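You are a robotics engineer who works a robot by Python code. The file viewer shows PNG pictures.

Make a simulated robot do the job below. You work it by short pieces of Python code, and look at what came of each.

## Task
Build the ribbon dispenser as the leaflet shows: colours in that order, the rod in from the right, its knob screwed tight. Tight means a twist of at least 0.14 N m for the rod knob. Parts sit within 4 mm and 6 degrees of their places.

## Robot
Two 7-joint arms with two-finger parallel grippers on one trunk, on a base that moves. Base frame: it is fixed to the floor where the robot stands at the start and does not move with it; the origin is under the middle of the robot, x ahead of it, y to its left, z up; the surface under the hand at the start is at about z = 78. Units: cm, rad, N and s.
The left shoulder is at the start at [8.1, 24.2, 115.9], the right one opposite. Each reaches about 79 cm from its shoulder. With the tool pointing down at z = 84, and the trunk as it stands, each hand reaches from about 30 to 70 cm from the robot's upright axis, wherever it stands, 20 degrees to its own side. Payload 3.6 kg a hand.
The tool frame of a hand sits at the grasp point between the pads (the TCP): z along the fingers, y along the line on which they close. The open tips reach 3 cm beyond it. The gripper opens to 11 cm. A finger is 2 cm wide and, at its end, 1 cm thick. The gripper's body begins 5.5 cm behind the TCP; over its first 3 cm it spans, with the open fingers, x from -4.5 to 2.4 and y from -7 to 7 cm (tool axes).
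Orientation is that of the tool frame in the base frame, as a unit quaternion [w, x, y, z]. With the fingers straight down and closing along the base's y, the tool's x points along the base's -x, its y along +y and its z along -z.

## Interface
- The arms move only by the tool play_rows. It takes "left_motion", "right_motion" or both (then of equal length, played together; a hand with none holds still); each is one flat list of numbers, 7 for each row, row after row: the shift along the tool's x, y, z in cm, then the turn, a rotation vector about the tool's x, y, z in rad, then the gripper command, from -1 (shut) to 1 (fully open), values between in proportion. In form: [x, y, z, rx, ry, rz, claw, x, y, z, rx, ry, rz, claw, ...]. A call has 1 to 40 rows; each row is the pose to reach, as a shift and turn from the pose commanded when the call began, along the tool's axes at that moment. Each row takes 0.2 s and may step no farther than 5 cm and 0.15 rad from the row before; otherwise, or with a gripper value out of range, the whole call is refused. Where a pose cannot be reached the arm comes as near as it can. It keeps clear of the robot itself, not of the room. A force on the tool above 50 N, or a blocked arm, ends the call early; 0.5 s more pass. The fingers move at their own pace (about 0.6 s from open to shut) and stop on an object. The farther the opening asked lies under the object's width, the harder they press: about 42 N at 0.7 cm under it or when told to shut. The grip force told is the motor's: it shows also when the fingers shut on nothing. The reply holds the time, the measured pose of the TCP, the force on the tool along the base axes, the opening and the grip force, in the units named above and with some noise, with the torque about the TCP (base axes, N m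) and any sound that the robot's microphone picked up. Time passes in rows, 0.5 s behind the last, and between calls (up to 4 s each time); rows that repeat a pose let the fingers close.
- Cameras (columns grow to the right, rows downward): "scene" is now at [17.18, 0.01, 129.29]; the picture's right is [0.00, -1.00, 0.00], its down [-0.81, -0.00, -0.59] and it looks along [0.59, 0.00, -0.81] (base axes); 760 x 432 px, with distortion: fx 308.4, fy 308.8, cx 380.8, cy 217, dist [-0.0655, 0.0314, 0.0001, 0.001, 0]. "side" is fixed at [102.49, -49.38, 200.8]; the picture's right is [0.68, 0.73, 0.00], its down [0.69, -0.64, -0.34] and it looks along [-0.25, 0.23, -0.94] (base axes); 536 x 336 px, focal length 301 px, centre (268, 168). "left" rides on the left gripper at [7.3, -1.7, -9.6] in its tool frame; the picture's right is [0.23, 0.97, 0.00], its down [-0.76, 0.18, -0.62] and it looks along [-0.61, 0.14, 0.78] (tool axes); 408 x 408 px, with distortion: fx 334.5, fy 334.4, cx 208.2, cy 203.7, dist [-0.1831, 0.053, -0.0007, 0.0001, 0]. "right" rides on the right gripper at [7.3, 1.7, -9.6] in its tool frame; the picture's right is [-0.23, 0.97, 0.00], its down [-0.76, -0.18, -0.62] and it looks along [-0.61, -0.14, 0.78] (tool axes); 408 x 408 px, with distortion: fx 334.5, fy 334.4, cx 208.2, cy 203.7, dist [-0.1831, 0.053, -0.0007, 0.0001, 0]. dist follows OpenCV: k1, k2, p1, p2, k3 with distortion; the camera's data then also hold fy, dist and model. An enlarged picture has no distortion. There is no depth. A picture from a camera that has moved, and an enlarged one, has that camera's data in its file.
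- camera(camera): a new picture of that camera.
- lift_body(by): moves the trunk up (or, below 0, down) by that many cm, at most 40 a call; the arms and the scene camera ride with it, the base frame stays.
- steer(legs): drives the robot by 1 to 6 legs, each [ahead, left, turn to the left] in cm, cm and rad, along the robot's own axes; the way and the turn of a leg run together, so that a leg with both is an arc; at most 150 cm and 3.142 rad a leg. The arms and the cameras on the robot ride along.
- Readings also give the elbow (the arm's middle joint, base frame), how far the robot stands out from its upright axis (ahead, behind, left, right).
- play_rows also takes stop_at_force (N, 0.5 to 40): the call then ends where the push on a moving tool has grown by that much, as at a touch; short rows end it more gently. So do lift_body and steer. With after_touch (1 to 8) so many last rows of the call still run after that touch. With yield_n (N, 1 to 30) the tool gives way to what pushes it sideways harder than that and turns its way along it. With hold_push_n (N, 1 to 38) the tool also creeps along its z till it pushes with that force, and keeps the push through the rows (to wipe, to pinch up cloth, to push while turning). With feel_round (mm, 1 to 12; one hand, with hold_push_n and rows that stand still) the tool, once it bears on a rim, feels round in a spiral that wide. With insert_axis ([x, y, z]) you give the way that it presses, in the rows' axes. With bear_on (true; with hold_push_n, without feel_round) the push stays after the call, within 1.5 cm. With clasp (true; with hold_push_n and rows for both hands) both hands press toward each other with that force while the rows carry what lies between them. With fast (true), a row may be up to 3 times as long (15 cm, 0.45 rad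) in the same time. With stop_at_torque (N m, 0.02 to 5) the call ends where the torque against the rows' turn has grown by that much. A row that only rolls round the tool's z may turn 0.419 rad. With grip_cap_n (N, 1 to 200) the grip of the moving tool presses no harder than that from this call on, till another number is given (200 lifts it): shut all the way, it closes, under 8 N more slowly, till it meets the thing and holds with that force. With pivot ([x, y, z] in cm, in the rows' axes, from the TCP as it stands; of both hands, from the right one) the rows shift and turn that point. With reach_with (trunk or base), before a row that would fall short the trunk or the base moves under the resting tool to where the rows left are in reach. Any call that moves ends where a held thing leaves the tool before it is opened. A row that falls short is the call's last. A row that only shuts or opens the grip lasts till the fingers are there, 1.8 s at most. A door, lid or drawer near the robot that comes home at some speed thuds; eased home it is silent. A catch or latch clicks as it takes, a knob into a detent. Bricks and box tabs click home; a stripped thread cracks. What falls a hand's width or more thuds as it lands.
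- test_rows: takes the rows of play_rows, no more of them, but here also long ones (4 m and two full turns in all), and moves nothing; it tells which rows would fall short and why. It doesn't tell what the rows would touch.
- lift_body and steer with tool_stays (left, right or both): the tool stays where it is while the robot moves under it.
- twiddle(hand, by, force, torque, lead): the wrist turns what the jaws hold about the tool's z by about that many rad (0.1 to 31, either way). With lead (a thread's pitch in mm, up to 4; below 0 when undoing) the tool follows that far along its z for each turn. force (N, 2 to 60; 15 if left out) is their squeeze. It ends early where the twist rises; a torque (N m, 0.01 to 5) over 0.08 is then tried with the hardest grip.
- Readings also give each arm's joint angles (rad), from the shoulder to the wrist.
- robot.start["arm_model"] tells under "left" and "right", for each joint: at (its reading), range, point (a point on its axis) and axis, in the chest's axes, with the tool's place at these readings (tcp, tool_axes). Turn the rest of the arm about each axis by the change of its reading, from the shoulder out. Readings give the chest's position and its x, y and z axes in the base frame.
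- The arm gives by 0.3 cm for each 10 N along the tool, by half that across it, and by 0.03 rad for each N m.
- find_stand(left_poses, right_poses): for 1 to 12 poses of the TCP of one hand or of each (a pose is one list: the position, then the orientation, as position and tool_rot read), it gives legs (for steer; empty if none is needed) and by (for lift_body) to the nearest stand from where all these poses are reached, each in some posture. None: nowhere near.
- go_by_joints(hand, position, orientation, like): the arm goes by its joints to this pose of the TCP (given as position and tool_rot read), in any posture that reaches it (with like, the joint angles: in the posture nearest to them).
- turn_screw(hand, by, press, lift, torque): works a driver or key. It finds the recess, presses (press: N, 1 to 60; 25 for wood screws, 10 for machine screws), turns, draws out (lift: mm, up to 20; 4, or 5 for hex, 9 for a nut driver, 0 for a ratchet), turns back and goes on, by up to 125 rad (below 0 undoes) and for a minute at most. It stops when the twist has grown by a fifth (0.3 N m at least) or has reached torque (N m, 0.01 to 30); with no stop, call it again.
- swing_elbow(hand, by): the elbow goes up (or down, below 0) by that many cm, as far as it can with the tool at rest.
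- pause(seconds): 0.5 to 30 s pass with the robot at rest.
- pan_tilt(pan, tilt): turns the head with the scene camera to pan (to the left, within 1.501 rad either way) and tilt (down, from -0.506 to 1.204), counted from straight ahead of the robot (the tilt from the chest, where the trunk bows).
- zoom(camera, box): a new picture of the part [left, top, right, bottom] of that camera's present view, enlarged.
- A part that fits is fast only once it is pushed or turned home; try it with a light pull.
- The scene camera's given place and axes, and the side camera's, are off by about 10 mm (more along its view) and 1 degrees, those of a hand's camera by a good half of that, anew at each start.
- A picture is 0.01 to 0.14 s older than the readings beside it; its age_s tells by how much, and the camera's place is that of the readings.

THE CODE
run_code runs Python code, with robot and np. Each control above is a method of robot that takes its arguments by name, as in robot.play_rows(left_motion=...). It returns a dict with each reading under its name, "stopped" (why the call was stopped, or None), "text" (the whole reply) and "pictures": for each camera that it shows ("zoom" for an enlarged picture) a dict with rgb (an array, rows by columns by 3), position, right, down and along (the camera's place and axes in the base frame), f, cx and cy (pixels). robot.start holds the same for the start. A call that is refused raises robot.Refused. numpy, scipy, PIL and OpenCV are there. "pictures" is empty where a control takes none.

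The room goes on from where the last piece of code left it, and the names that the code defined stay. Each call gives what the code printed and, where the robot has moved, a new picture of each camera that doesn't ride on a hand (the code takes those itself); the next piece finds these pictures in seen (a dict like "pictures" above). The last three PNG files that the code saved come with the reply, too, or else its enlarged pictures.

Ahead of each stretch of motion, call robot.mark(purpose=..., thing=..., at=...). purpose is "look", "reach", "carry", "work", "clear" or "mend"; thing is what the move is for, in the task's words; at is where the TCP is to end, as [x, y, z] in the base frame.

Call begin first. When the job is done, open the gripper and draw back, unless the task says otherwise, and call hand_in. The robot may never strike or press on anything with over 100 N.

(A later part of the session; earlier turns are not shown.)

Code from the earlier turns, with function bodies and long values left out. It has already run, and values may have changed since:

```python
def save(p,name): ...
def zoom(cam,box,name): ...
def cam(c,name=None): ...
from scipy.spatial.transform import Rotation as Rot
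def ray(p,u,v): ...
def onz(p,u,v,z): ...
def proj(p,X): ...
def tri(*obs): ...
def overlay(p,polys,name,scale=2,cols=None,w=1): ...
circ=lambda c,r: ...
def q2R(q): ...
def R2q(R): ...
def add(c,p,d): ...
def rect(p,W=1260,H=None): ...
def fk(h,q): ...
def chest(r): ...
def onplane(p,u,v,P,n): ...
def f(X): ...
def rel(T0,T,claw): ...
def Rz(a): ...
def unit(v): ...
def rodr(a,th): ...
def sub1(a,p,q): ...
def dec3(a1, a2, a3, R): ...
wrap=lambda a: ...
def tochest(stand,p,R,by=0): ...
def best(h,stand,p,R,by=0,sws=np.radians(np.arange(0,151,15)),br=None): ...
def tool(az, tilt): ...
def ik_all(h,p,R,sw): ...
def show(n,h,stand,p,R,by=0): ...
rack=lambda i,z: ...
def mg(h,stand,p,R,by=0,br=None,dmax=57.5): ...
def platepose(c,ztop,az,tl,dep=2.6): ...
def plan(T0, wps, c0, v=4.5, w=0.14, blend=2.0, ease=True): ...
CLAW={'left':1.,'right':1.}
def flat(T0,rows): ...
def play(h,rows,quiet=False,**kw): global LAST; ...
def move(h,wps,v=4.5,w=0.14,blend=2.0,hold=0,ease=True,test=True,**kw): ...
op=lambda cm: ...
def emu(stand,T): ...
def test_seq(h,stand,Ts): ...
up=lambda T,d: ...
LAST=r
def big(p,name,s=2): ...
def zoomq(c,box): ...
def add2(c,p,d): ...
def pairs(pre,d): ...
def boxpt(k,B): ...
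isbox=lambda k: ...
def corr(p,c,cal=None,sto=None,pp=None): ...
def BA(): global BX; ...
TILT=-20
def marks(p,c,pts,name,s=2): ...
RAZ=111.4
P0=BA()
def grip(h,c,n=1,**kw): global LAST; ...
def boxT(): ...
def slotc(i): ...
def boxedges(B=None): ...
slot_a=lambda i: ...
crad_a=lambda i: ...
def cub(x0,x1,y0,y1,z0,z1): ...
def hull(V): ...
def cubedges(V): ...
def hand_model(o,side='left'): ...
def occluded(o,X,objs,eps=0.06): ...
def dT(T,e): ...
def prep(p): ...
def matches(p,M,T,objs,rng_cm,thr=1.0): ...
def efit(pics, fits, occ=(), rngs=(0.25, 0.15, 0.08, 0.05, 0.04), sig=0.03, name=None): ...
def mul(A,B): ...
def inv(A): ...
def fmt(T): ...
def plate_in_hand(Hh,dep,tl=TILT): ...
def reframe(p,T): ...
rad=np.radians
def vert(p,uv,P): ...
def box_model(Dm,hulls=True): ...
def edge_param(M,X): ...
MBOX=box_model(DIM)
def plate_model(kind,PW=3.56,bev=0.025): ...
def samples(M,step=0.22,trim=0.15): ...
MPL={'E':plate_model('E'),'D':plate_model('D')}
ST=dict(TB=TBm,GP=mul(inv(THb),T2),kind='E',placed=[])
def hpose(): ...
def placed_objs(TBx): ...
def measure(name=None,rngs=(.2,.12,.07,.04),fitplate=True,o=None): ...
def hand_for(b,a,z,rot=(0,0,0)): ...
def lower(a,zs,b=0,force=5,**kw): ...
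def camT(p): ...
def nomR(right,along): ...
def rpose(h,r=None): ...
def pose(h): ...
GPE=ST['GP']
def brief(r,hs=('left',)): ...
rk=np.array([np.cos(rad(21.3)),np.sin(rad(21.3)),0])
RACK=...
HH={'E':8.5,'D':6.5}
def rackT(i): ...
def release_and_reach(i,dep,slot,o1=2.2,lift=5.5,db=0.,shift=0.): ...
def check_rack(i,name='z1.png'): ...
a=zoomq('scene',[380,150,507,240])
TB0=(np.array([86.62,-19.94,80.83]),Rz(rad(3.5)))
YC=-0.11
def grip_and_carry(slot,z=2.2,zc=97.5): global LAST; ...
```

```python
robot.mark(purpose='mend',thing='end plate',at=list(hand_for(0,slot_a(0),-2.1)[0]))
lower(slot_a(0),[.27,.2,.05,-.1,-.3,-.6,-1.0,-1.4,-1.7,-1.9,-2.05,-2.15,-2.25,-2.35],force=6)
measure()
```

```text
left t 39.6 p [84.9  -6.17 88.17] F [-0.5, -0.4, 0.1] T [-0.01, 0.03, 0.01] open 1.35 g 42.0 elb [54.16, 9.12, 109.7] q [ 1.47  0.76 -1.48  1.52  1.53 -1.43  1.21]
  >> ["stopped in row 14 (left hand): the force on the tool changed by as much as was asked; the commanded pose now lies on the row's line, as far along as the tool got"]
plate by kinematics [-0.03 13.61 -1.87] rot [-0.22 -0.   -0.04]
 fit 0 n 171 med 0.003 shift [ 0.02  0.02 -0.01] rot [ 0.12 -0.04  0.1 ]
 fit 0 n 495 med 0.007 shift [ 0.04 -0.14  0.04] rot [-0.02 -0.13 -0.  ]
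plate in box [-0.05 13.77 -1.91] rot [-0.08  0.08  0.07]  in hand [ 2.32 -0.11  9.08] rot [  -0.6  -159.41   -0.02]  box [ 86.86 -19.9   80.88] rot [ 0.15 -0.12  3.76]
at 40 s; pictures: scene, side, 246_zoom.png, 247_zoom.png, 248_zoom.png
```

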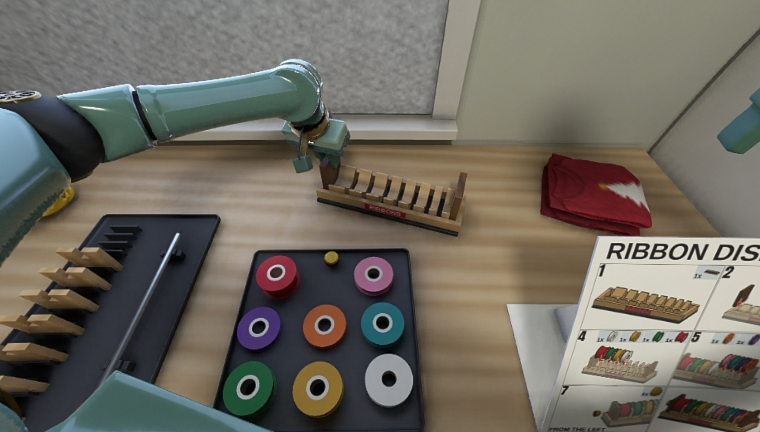

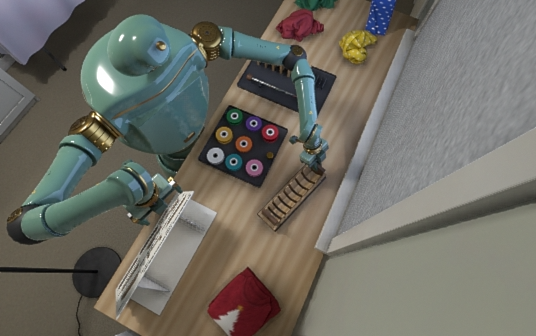

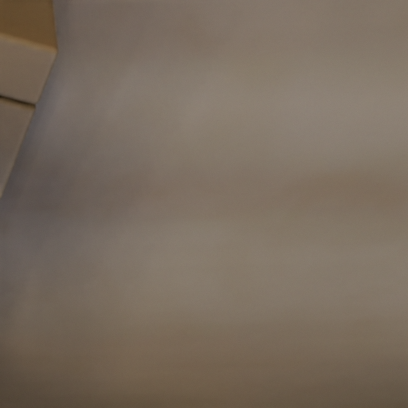

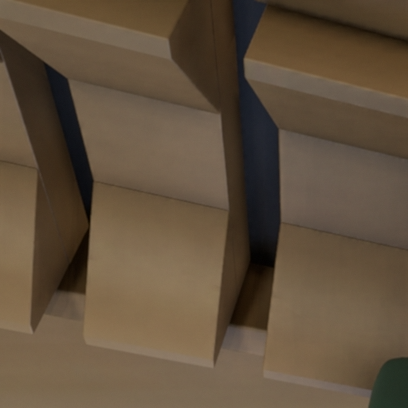

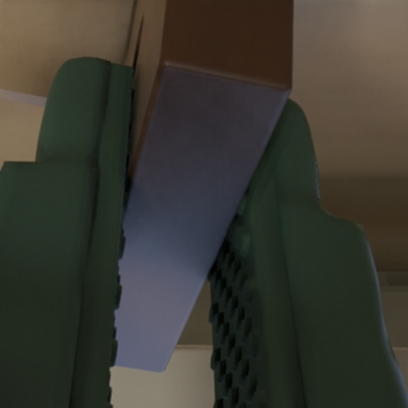

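```python
release_and_reach(2,1.55,0,db=-1.9)
```

```text
left t 40.1 p [84.71 -6.   88.19] F [-0.4, -0.1, 1.0] T [0.01, 0.01, 0.01] open 2.25 g 0.1 elb [54.16, 9.12, 109.7] q [ 1.47  0.76 -1.48  1.52  1.53 -1.43  1.2 ]
left t 43.8 p [48.56 27.8  86.41] F [0.7, -0.2, -0.3] T [0.04, 0.0, 0.04] open 2.44 g 0.2 elb [25.19, 18.32, 116.59] q [ 1.44  1.8  -1.76  1.4   2.51 -1.41 -1.48]
 fit 0 n 268 med 0.009 shift [-0.11 -0.11  0.07] rot [0.07 0.34 0.35]
plate in hand [0.32 0.21 8.38] rot [  -0.25 -159.55    0.13] top centre [-1.42  0.21  3.7 ]
at 44 s; pictures: scene, side, z1.png
```

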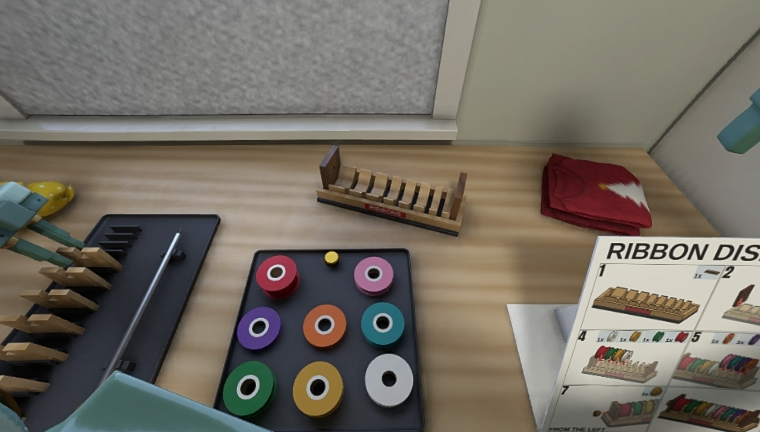

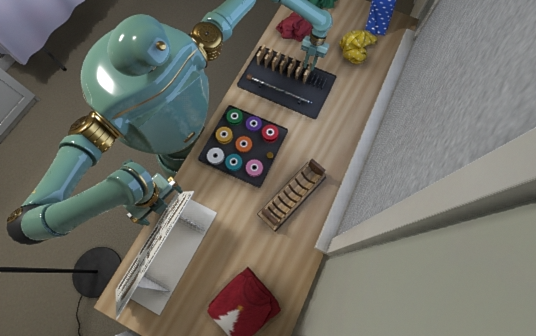

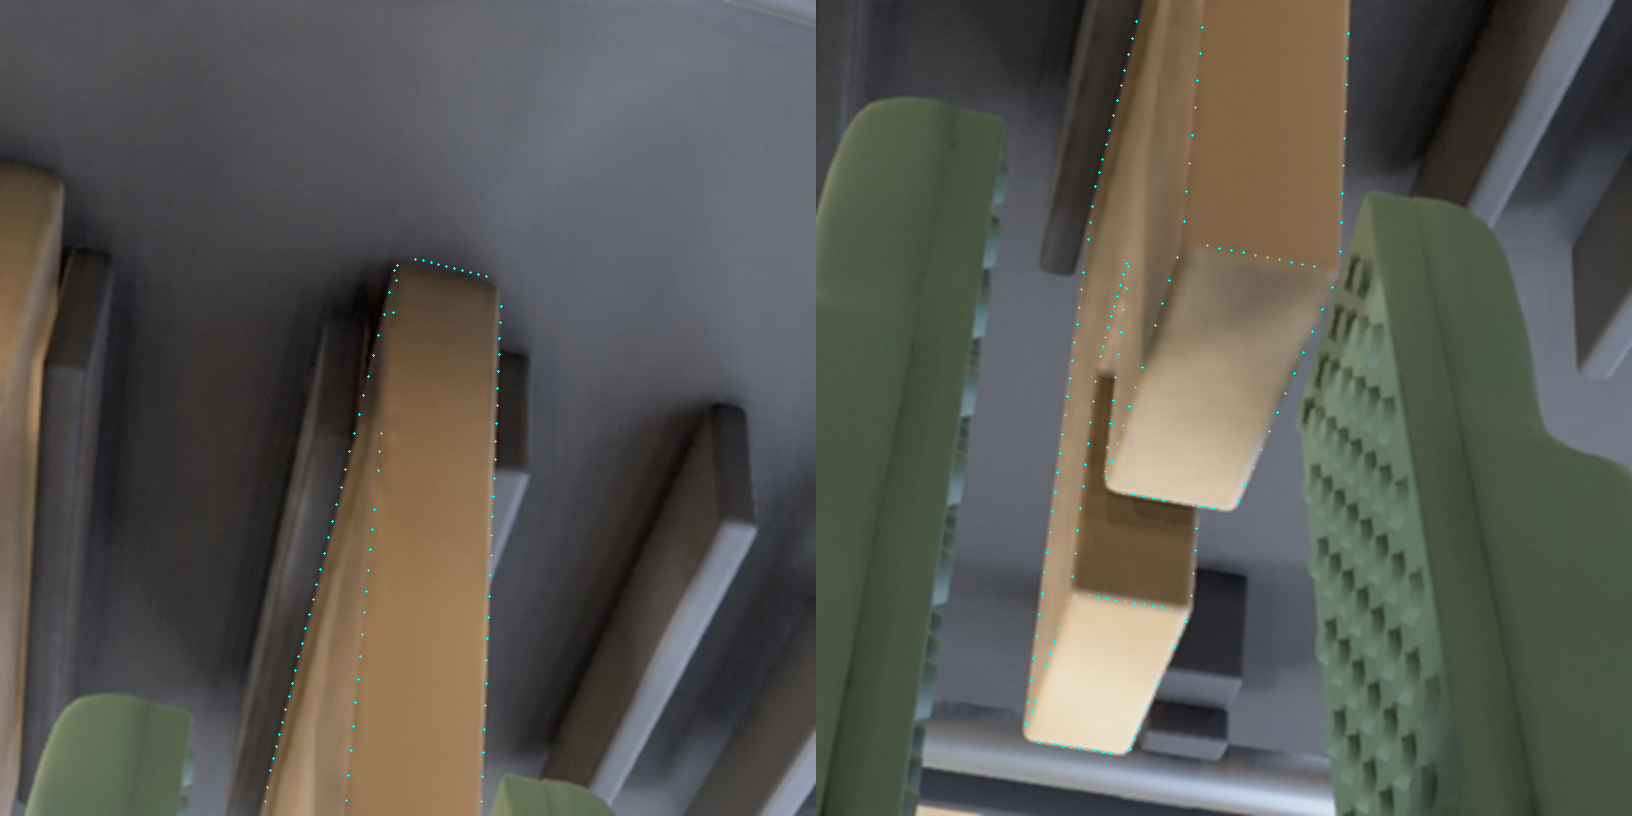

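```python
check_rack(2,name=None); print(fmt(pose('left')))
G=mul(rackT(2),inv(mul(plate_in_hand(6.5,1.55),(np.array([1.9,0,0.]),np.eye(3))))); print(fmt(G)); save(cam('left'),'z1.png')
```

```text
fit 0 n 268 med 0.009 shift [-0.11 -0.11  0.07] rot [0.08 0.33 0.34]
plate in hand [0.32 0.21 8.39] rot [  -0.23 -159.56    0.14] top centre [-1.43  0.21  3.7 ]
[48.56 27.67 86.5 ] rot [ 91.43 134.44 -16.2 ]
[48.79 28.01 86.22] rot [ 91.69 134.41 -16.17]
at 44 s; pictures: z1.png
```

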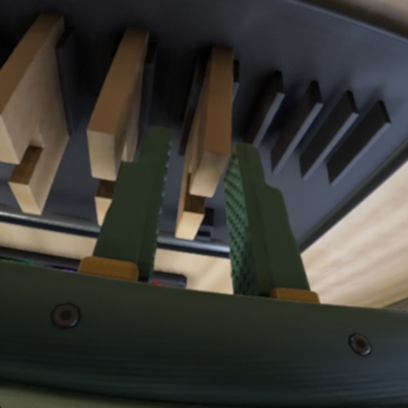

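```python
def go(h,wps,tail=(0.75,0.4,0.17,0.05,0),tdir=(0,0,1),t0=1.4,blend=2.5,v=4.5,w=0.14,**kw):
    # fast path to t0 before the last waypoint, then a slow straight ending
    p,R,c=wps[-1]; tdir=np.array(tdir,float); T0=pose(h)
    rows=plan(T0,wps[:-1]+[(p+tdir*t0,R,c)],CLAW[h],v,w,blend)+[(p+tdir*x,R,c) for x in tail]
    tx=robot.test_rows(**{h+'_motion':flat(T0,rows if len(rows)<=40 else rows[1::2])})['text']
    if 'every row' not in tx: raise RuntimeError(tx)
    return play(h,rows,**kw)
def grip_and_carry(slot,z=2.1,zc=97.):
    kind=ST['kind']; th='end plate' if kind=='E' else 'divider'
    dy=mul(ST['GP'],(np.array([0,0,HH[kind]-1.5]),np.eye(3)))[0][1]-YC
    robot.mark(purpose='reach',thing=th,at=list(pose('left')[0]))
    global LAST
    r=robot.play_rows(left_motion=[0,float(dy),0,0,0,0,CLAW['left'],0,float(dy),0,0,0,0,-1] if abs(dy)>.12 else [0,float(dy),0,0,0,0,-1]); LAST=r; CLAW['left']=-1; brief(r)
    g=ST['GP']; ang=np.arctan2(g[1][0,2],g[1][2,2]); Rn=GPE[1]@Rot.from_rotvec([0,wrap(ang-np.arctan2(GPE[1][0,2],GPE[1][2,2])),0]).as_matrix()
    ST['GP']=(np.array([g[0][0],YC,g[0][2]]),Rn)
    if r['left_opening']<0.7: raise RuntimeError('empty grip')
    T=pose('left'); pics=[corr(zoomq('left',b),'left') for b in ([140,0,290,150],[140,110,280,250])]
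    TP,=efit(pics,[(MPL[kind],mul(T,ST['GP']),[.25,.05,.25,rad(.3),rad(1),rad(.3)])],occ=[(hand_model(1.1),T)],rngs=(.3,.2,.12,.07,.04)); ST['GP']=mul(inv(T),TP)
    ST['TB']=TB0; H=hand_for(0,slot_a(slot),z); i=ST['i']
    robot.mark(purpose='carry',thing=th,at=list(hand_for(0,slot_a(slot),-2.1)[0]))
    mid=np.array([66.,6.,zc]) if i<6 else np.array([56.,8.,zc])
    go('left',[(T[0]+[0,0,3],T[1],-1),(T[0]+[0,0,8],T[1],-1),(mid,tool(147,TILT),-1),(H[0]+[0,0,5.5],H[1],-1),(H[0],H[1],-1)])
    return measure('z1.png',rngs=(.35,.25,.15,.08,.05,.04))
TB0=(np.array([86.7,-19.9,80.83]),Rz(rad(3.6)))
grip_and_carry(7)
```

```text
left t 44.8 p [48.79 27.94 86.35] F [1.5, -0.6, -0.3] T [-0.02, -0.01, 0.02] open 0.87 g 42.0 elb [25.59, 18.35, 116.36] q [ 1.44  1.79 -1.76  1.39  2.51 -1.41 -1.48]
 fit 0 n 151 med 0.006 shift [0.02 0.02 0.04] rot [0.15 0.59 0.09]
left t 49.9 p [ 84.96 -30.91  90.86] F [1.0, -0.6, 0.6] T [0.0, 0.02, -0.01] open 0.87 g 41.7 elb [62.71, -7.17, 110.35] q [ 1.56  0.18 -1.54  1.36  1.56 -1.67  1.71]
 fit 0 n 150 med 0.008 shift [ 0.07 -0.02 -0.04] rot [-0.27 -0.11  0.03]
 fit 0 n 956 med 0.012 shift [ 0.06 -0.09  0.02] rot [-0.27 -0.05 -0.05]
 fit 0 n 920 med 0.012 shift [-0.  0. -0.] rot [ 0. -0. -0.]
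 fit 1 n 86 med 0.009 shift [ 0. -0. -0.] rot [-0. -0.  0.]
plate in box [  0.36 -10.85   2.03] rot [ 0.13 -0.1   0.45]  in hand [ 0.23 -0.11  8.42] rot [  -0.47 -159.08   -0.25]  box [ 86.76 -19.98  80.85] rot [-0.27 -0.06  3.55]
at 50 s; pictures: scene, side, z2.png, z1.png
```

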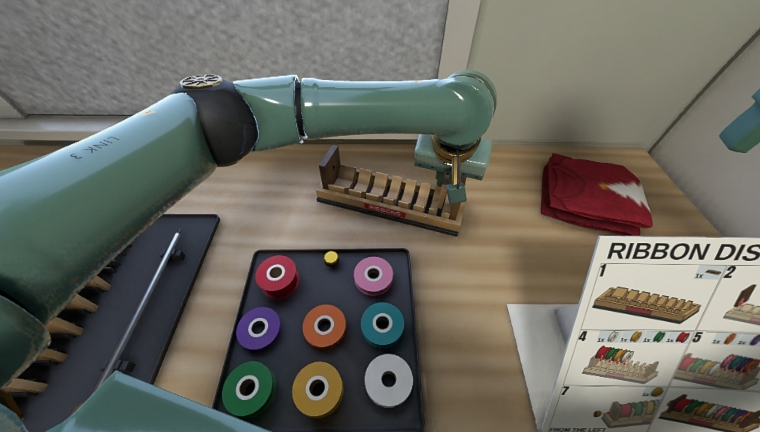

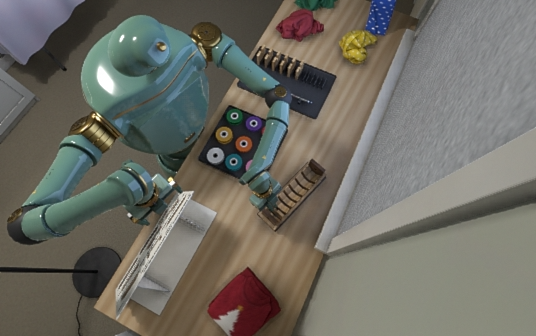

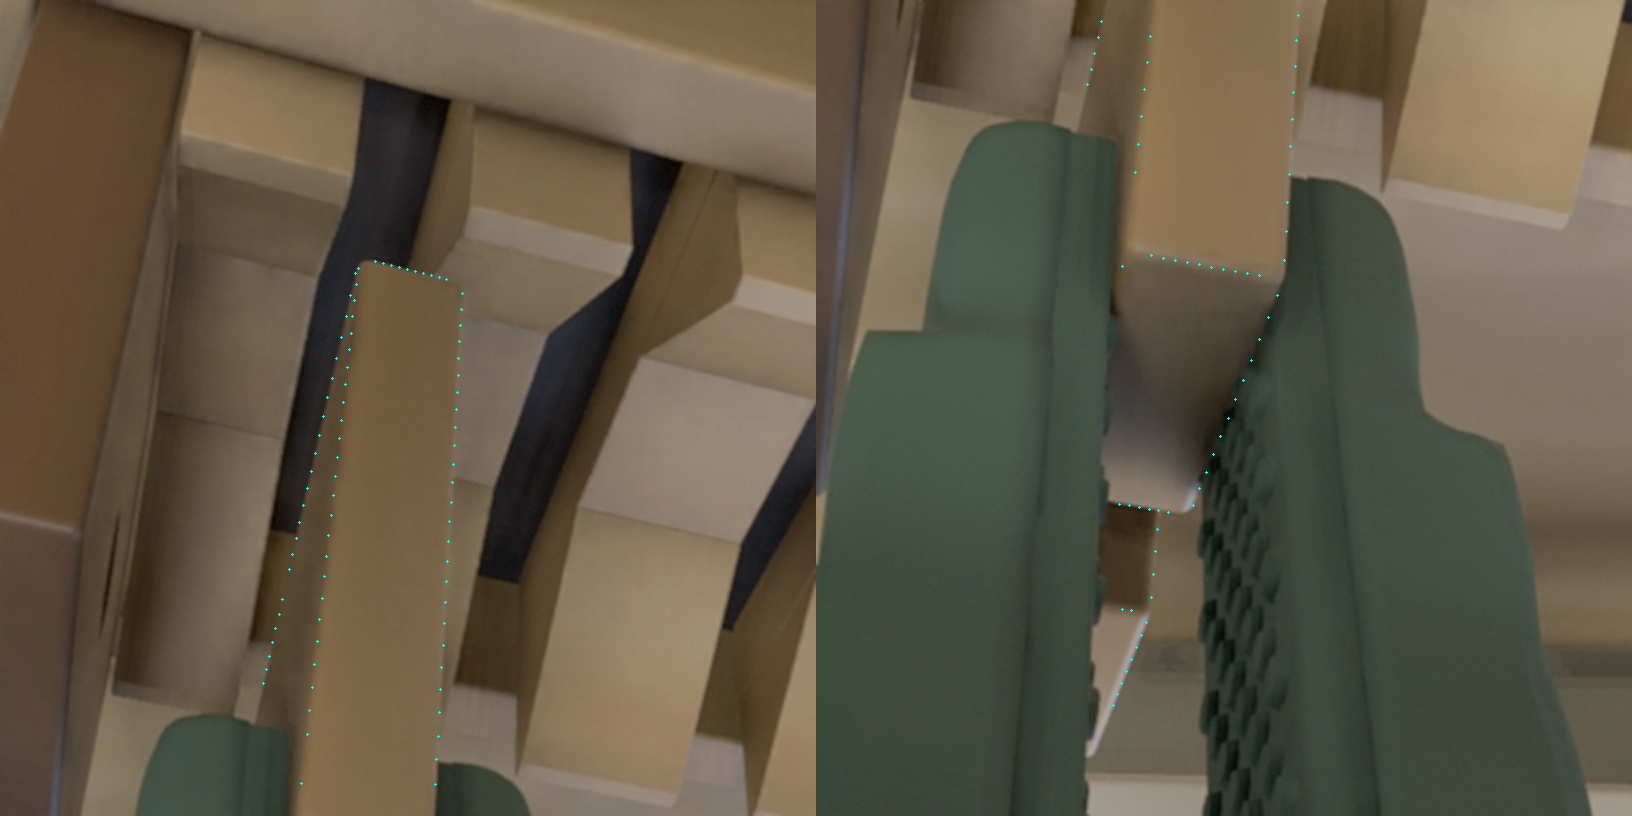

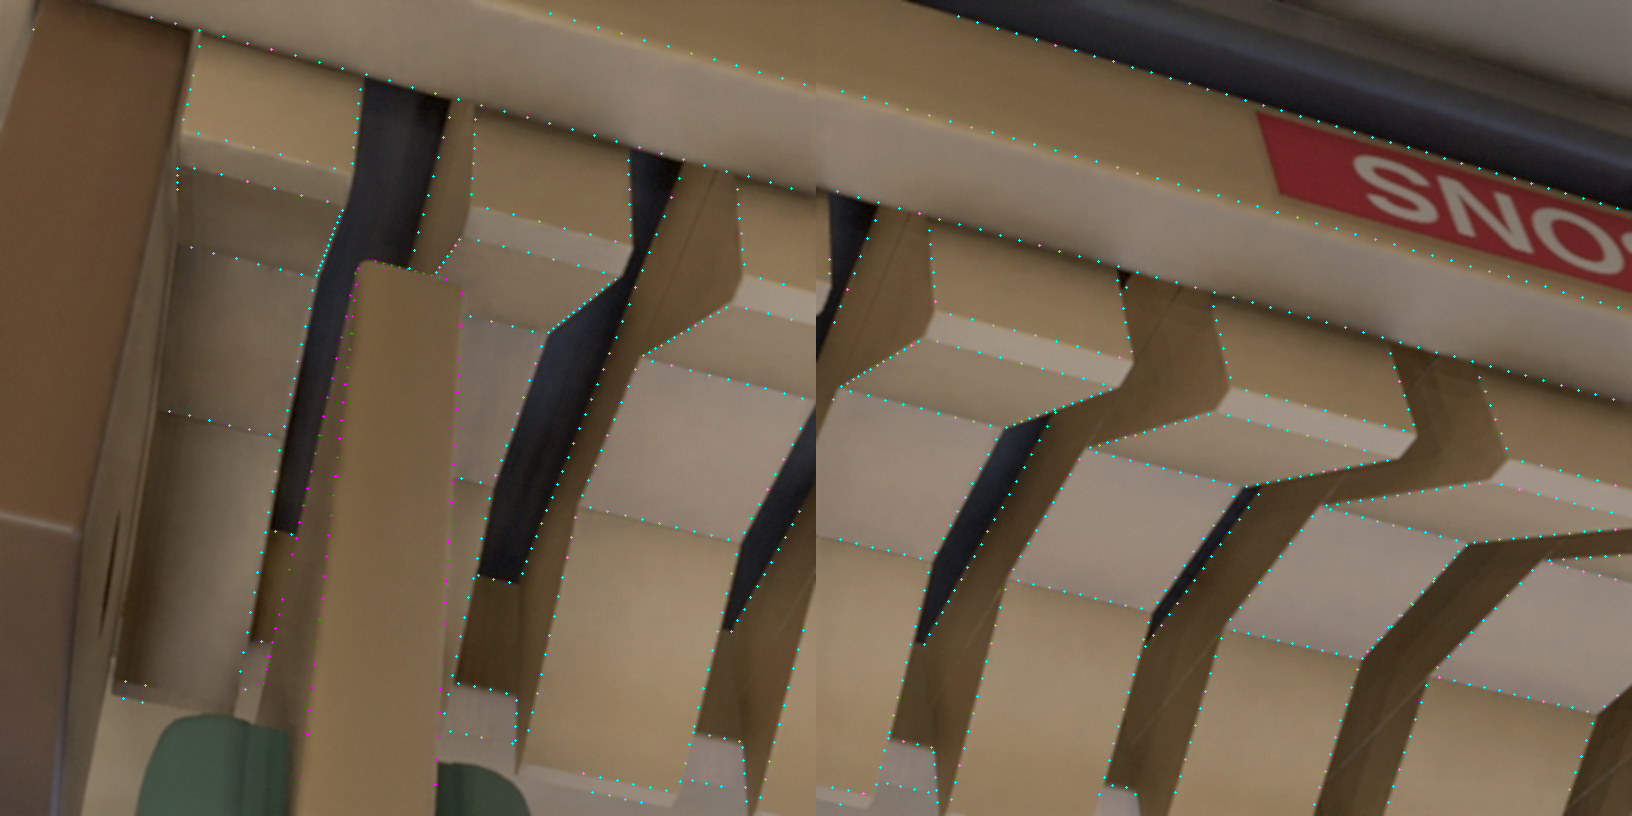

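```python
print(slot_a(7))
lower(slot_a(7),[1.9,1.78,1.7])
measure(rngs=(.12,.07,.04)); save(cam('left'),'z1.png')
```

```text
-11.000000000000007
left t 51.0 p [ 84.48 -30.89  90.45] F [1.0, 0.4, -0.6] T [-0.01, 0.0, -0.01] open 0.87 g 42.3 elb [62.48, -7.01, 110.05] q [ 1.56  0.18 -1.55  1.38  1.55 -1.66  1.71]
plate by kinematics [ -0.1  -10.89   1.63] rot [ 0.1   0.09 -0.13]
 fit 0 n 152 med 0.006 shift [-0.01 -0.    0.01] rot [-0.03 -0.01 -0.02]
 fit 0 n 901 med 0.017 shift [-0.07  0.06 -0.12] rot [-0.14 -0.12  0.05]
plate in box [ -0.04 -10.96   1.73] rot [ 0.22  0.2  -0.2 ]  in hand [ 0.23 -0.12  8.42] rot [  -0.45 -159.1    -0.3 ]  box [ 86.69 -19.93  80.73] rot [-0.41 -0.18  3.6 ]
at 51 s; pictures: scene, side, z1.png
```

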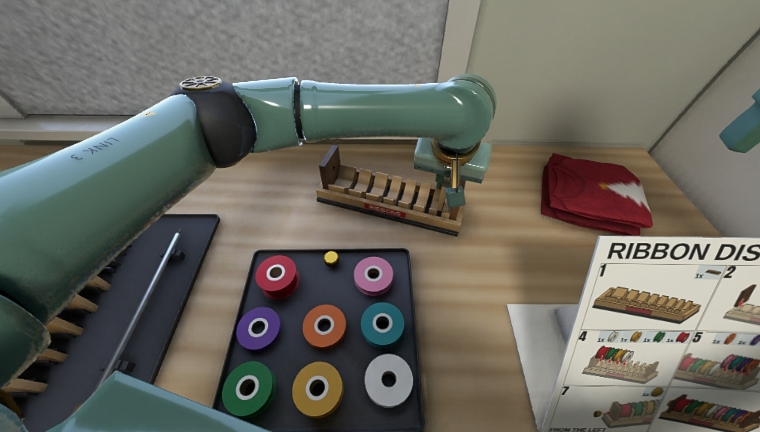

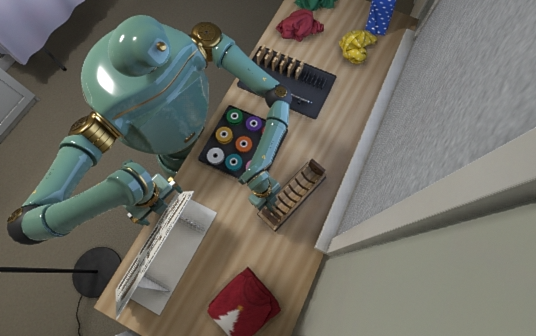

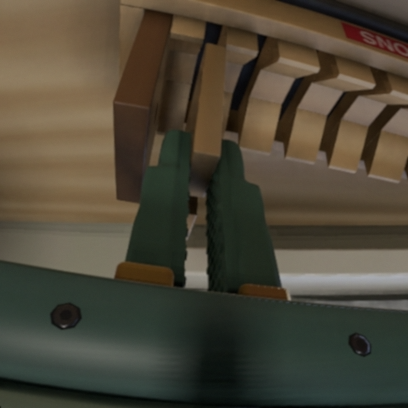

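```python
lower(slot_a(7),[1.65,1.5,1.35,1.05,.65,.3,.08,-.1,-.4,-.75,-.95],force=5)
measure(rngs=(.2,.12,.07,.04)); big(zoomq('left',[90,60,290,260]),'z1.png')
```

```text
left t 53.4 p [ 84.53 -31.07  89.03] F [0.7, -1.0, 0.1] T [-0.01, -0.04, 0.03] open 0.87 g 42.2 elb [62.06, -6.74, 108.89] q [ 1.52  0.18 -1.56  1.37  1.5  -1.63  1.7 ]
  >> ["stopped in row 9 (left hand): the force on the tool changed by as much as was asked; the commanded pose now lies on the row's line, as far along as the tool got"]
plate by kinematics [  0.06 -11.1    0.23] rot [-0.02 -0.54 -0.11]
 fit 0 n 151 med 0.006 shift [0.   0.03 0.  ] rot [ 0.22 -0.03  0.11]
 fit 0 n 844 med 0.008 shift [-0.01 -0.03  0.08] rot [ 0.18  0.33 -0.14]
plate in box [  0.1  -11.04   0.18] rot [ 0.01 -0.9   0.14]  in hand [ 0.23 -0.09  8.42] rot [  -0.55 -159.13    0.03]  box [ 86.68 -19.96  80.81] rot [-0.24  0.15  3.46]
at 53 s; pictures: scene, side, z1.png
```

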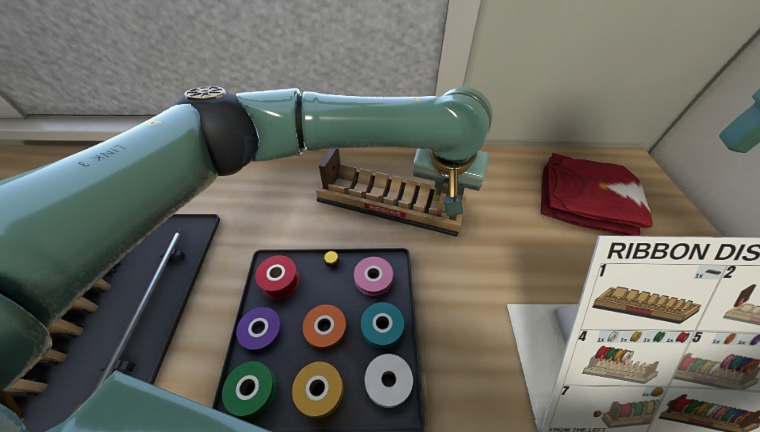

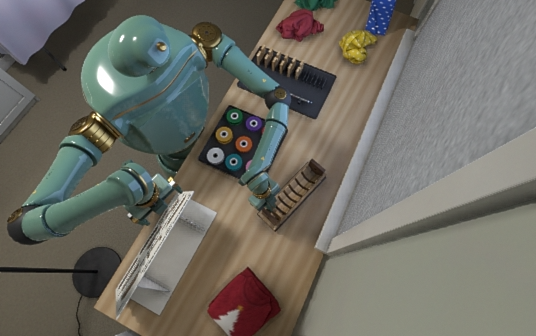

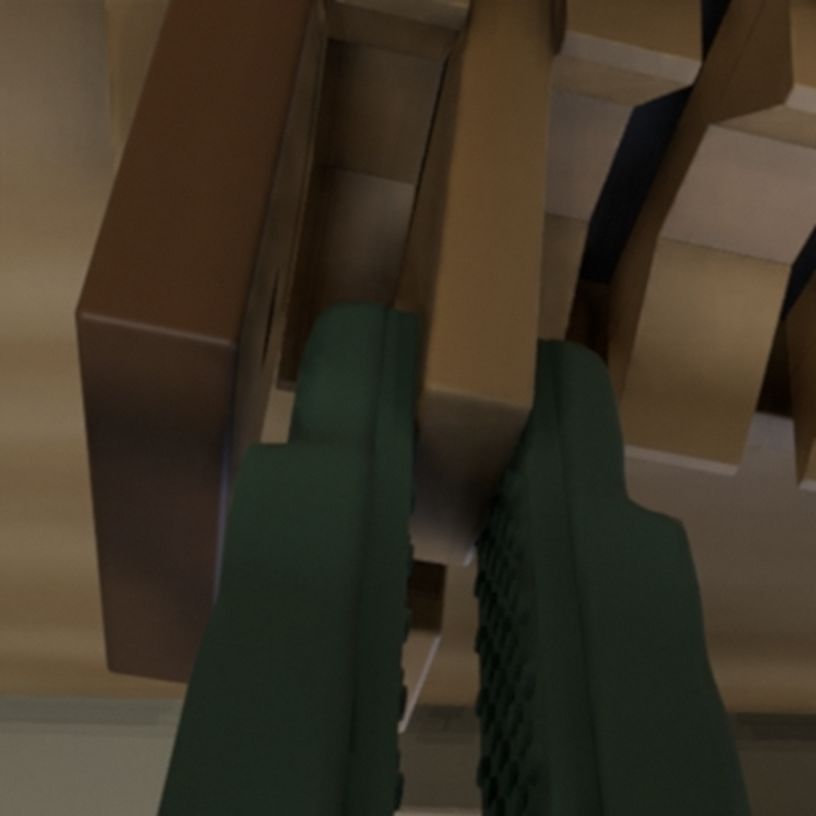

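```python
robot.mark(purpose='mend',thing='divider',at=list(hand_for(0,slot_a(7),-.95)[0]))
lower(slot_a(7)-.02,[.2,.1,-.05,-.2,-.45,-.75,-.95],b=-.05,force=6)
measure(rngs=(.2,.12,.07,.04)); big(zoomq('left',[90,60,290,260]),'z1.png')
```

```text
left t 54.9 p [ 84.64 -31.07  89.03] F [0.5, 0.8, 1.9] T [0.04, -0.19, 0.01] open 0.87 g 42.0 elb [62.06, -6.74, 108.89] q [ 1.52  0.18 -1.55  1.37  1.51 -1.63  1.7 ]
  >> ["stopped in row 5 (left hand): the force on the tool changed by as much as was asked; the commanded pose now lies on the row's line, as far along as the tool got"]
plate by kinematics [  0.02 -10.86   0.32] rot [-0.15 -0.29  0.17]
 fit 0 n 153 med 0.008 shift [-0.   -0.01  0.  ] rot [-0.11 -0.03  0.03]
 fit 0 n 853 med 0.009 shift [0.   0.14 0.1 ] rot [ 0.   -0.05  0.06]
plate in box [  0.01 -11.01   0.22] rot [-0.27 -0.28  0.14]  in hand [ 0.23 -0.11  8.41] rot [  -0.62 -159.16   -0.12]  box [ 86.67 -19.82  80.91] rot [-0.23  0.11  3.52]
at 55 s; pictures: scene, side, z1.png
```

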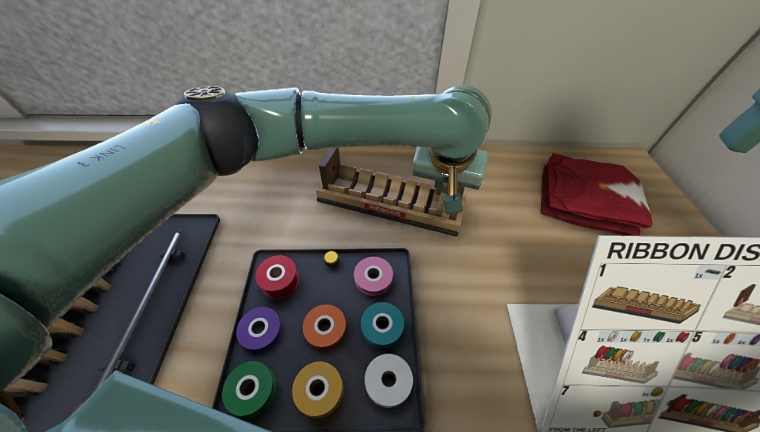

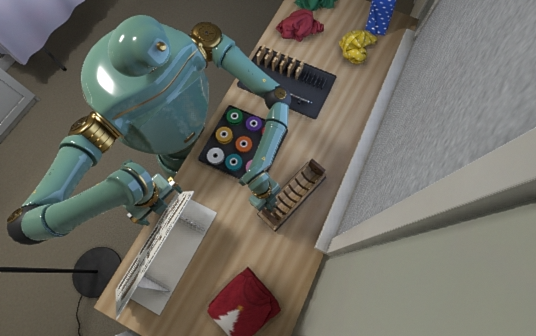

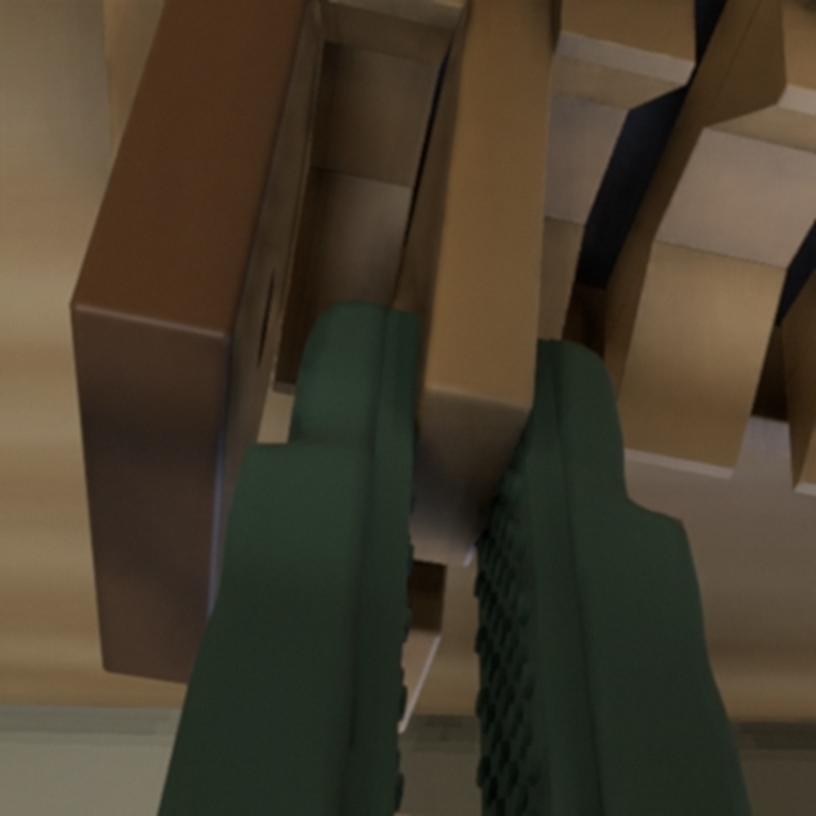

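```python
z_=corr(zoomq('left',[175,15,255,95]),'left'); TH=pose('left'); TPw=mul(TH,ST['GP'])
efit([z_],[(MBOX,ST['TB'],[1e-4]*6),(MPL['D'],TPw,[1e-4]*6)],occ=[(hand_model(1.1),TH)],rngs=(.05,),name='z1.png')
big(zoomq('side',[250,185,300,235]),'z2.png')
sD=zoomq('scene',[390,160,517,240]); big(sD,'z3.png')
```

```text
fit 0 n 107 med 0.010 shift [0. 0. 0.] rot [-0.  0.  0.]
 fit 1 n 51 med 0.006 shift [0. 0. 0.] rot [-0.  0. -0.]
at 55 s; pictures: z1.png, z2.png, z3.png
```

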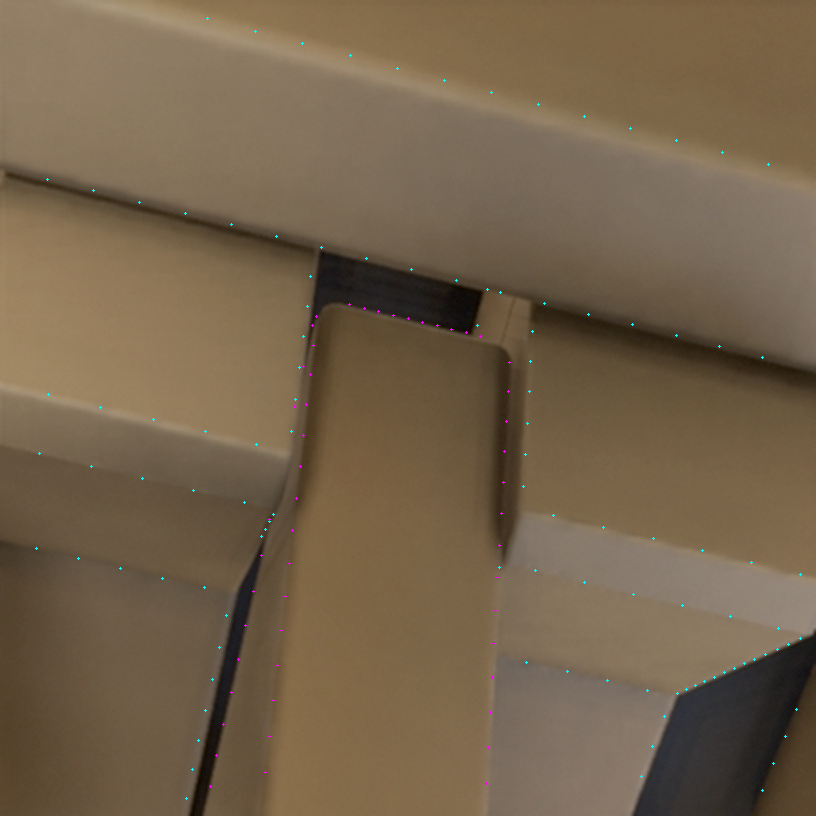

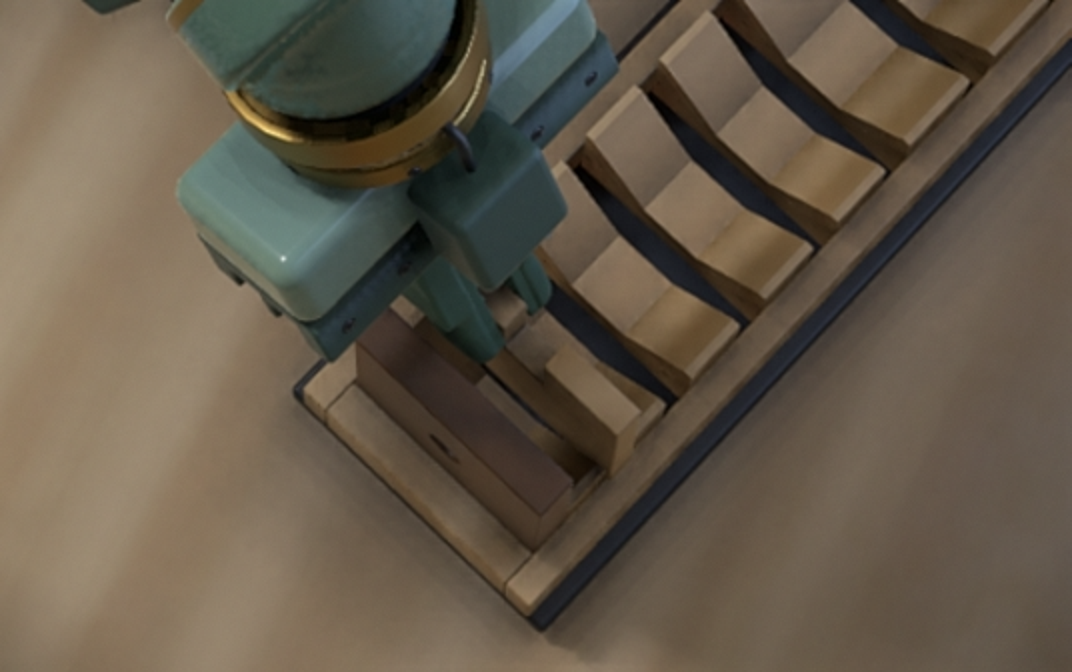

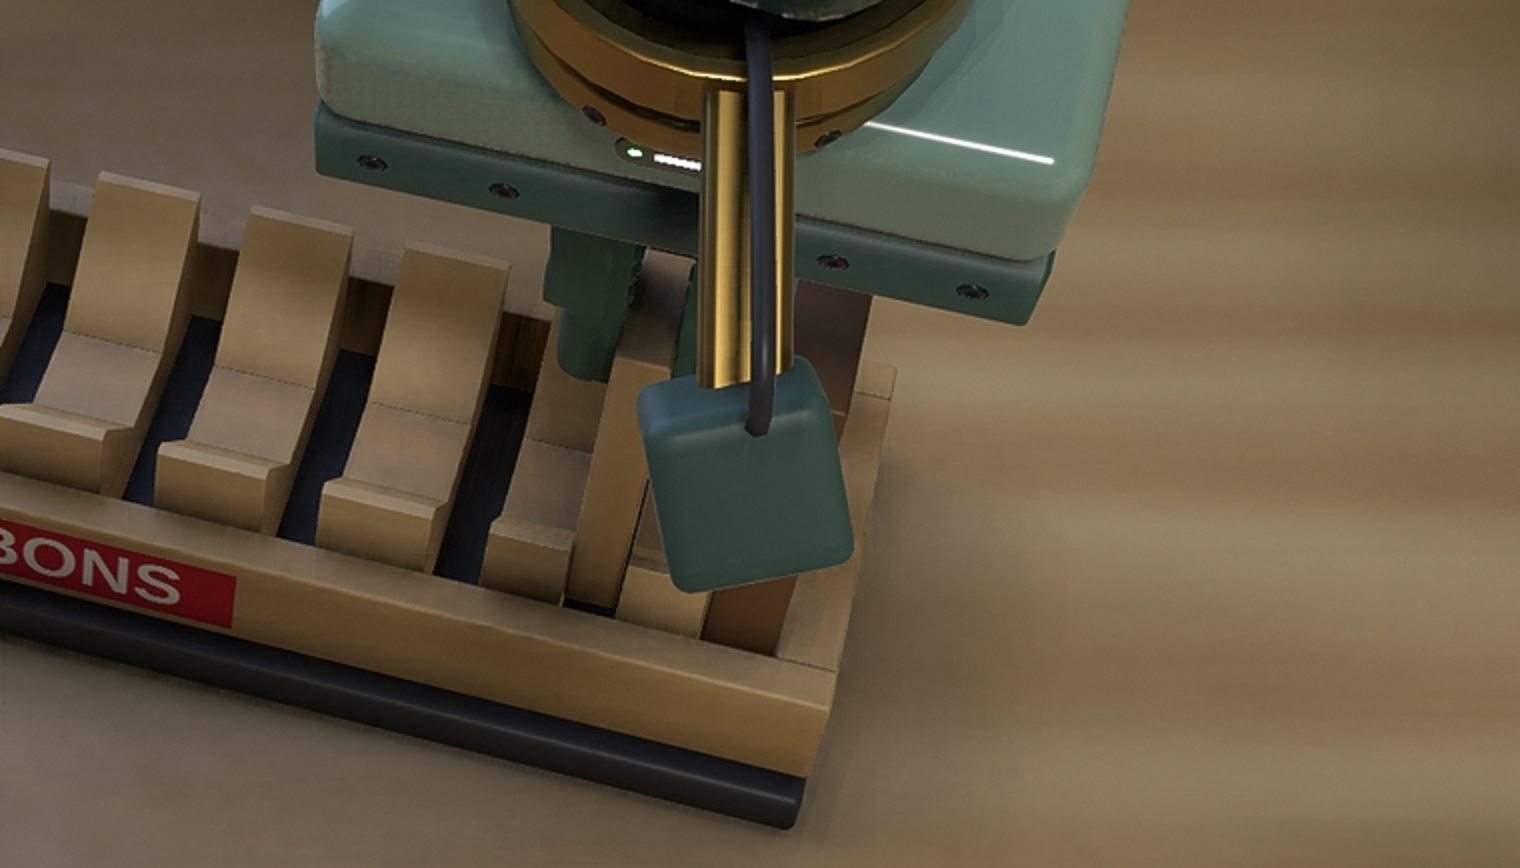

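```python
def plate_model(kind,PW=3.6,Hh=None,bev=0.03):
    PW=PW-bev
    if kind=='E':
        V=cub(-PW,PW,-.7+bev,.7-bev,bev,Hh-bev); return dict(H=[hull(V)],E=np.array(cubedges(V)))
    nb=Hh-2.2; Hh=Hh-bev; y=.5-bev; nw=.75+bev; H=[cub(-PW,PW,-y,y,bev,nb),cub(-PW,-nw,-y,y,nb,Hh),cub(nw,PW,-y,y,nb,Hh)]; E=[]
    pr=[(-PW,bev),(PW,bev),(PW,Hh),(nw,Hh),(nw,nb),(-nw,nb),(-nw,Hh),(-PW,Hh)]
    for k in range(8):
        (b0,z0),(b1,z1)=pr[k],pr[(k+1)%8]
        E+=[((b0,s,z0),(b1,s,z1)) for s in (-y,y)]+[((b0,-y,z0),(b0,y,z0))]
    return dict(H=[hull(v) for v in H],E=np.array(E,float))
pics=[corr(zoomq('left',b),'left') for b in ([160,20,280,140],[160,130,280,250])]
for PW,Hh in [(3.6,6.5),(3.6,6.6),(3.6,6.7),(3.65,6.7)]:
    TP,=efit(pics,[(plate_model('D',PW,Hh),TPw,[.3,.05,.3,rad(.3),rad(1),rad(.3)])],occ=[(hand_model(1.1),TH)],rngs=(.15,.08,.04),name='z1.png')
    Tb=mul(inv(ST['TB']),TP); print(PW,Hh,fmt(Tb),'far corner',mul(Tb,(np.array([3.6,0,0]),np.eye(3)))[0])
```

```text
fit 0 n 135 med 0.008 shift [ 0.   -0.    0.01] rot [-0.08  0.02 -0.03]
3.6 6.5 [  0.01 -11.02   0.23] rot [-0.35 -0.26  0.11] far corner [  3.61 -11.01   0.25]
 fit 0 n 138 med 0.007 shift [ 0.1   0.   -0.13] rot [-0.07 -0.25 -0.03]
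3.6 6.6 [  0.11 -11.01   0.09] rot [-0.33 -0.52  0.11] far corner [  3.71 -11.     0.13]
 fit 0 n 131 med 0.008 shift [ 0.06 -0.01  0.02] rot [ 0.22 -1.58 -0.25]
3.6 6.7 [  0.07 -11.02   0.24] rot [-0.04 -1.86 -0.1 ] far corner [  3.67 -11.02   0.36]
 fit 0 n 131 med 0.009 shift [ 0.12 -0.01 -0.01] rot [ 0.19 -1.48 -0.22]
3.65 6.7 [  0.13 -11.02   0.21] rot [-0.08 -1.76 -0.08] far corner [  3.73 -11.02   0.33]
at 55 s; pictures: z1.png
```

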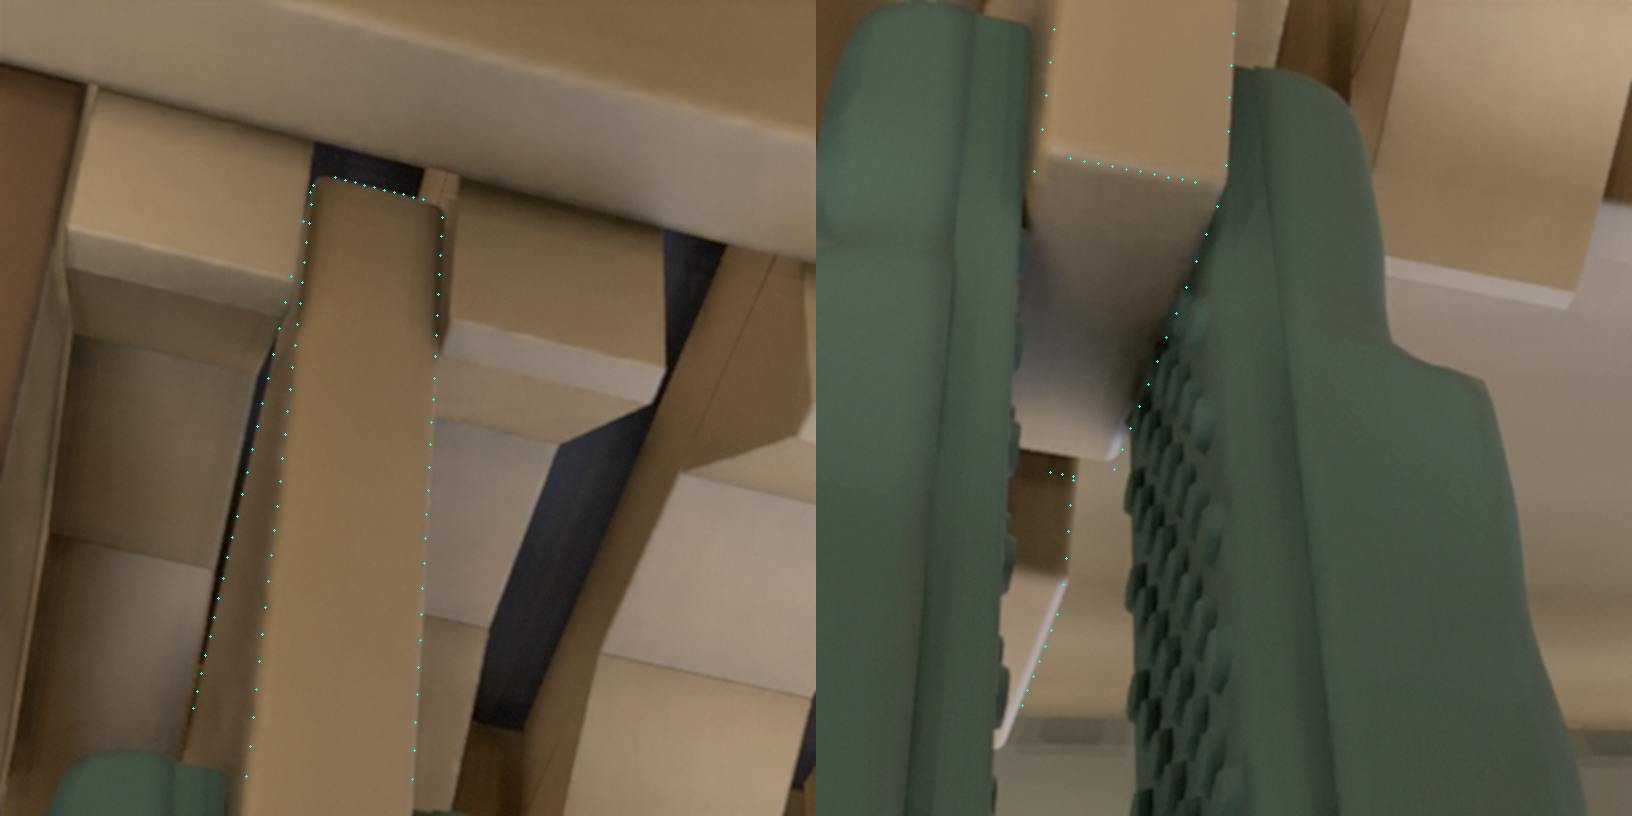

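```python
HH={'E':8.6,'D':6.6}; MPL={'E':plate_model('E',3.6,8.6),'D':plate_model('D',3.6,6.6)}
TP,=efit(pics,[(MPL['D'],TPw,[.3,.05,.3,rad(.3),rad(1),rad(.3)])],occ=[(hand_model(1.1),TH)],rngs=(.15,.08,.04)); ST['GP']=mul(inv(TH),TP)
def lower2(a,seq,force=8,**kw):
    rows=[(*hand_for(b,a,z,(0,pt,0)),CLAW['left']) for b,z,pt in seq]; r=play('left',rows,stop_at_force=force,**kw)
    print('plate by kinematics',fmt(mul(inv(ST['TB']),mul(pose('left'),ST['GP'])))); return r
CORNER=[(.08,.15,-3),(.02,.08,-3),(-.1,.05,-3),(-.15,-.02,-2.7),(-.15,-.14,-2),(-.13,-.3,-1.2),(-.08,-.55,-.4)]
lower2(slot_a(7),[(.1,.22,-1.8)]+CORNER+[(-.05,-.8,0),(-.05,-1.0,0)])
measure(rngs=(.2,.12,.07,.04)); big(zoomq('left',[90,60,290,260]),'z1.png')
```

```text
fit 0 n 138 med 0.007 shift [ 0.1   0.   -0.13] rot [-0.07 -0.25 -0.03]
left t 57.3 p [ 84.41 -31.09  87.84] F [0.5, 1.3, 0.6] T [0.05, -0.09, 0.07] open 0.87 g 42.4 elb [62.23, -7.35, 108.56] q [ 1.51  0.17 -1.56  1.34  1.51 -1.63  1.69]
plate by kinematics [ -0.12 -11.14  -1.15] rot [0.19 0.16 0.15]
 fit 0 n 142 med 0.006 shift [-0.25  0.03  0.09] rot [0.4  0.78 0.22]
 fit 0 n 743 med 0.007 shift [ 0.   -0.12 -0.14] rot [-0.14 -0.1   0.03]
plate in box [ -0.38 -10.99  -0.95] rot [0.74 1.04 0.34]  in hand [ 0.39 -0.08  8.4 ] rot [  -0.79 -158.63    0.39]  box [ 86.68 -19.94  80.77] rot [-0.37 -0.    3.55]
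at 57 s; pictures: scene, side, z1.png
```

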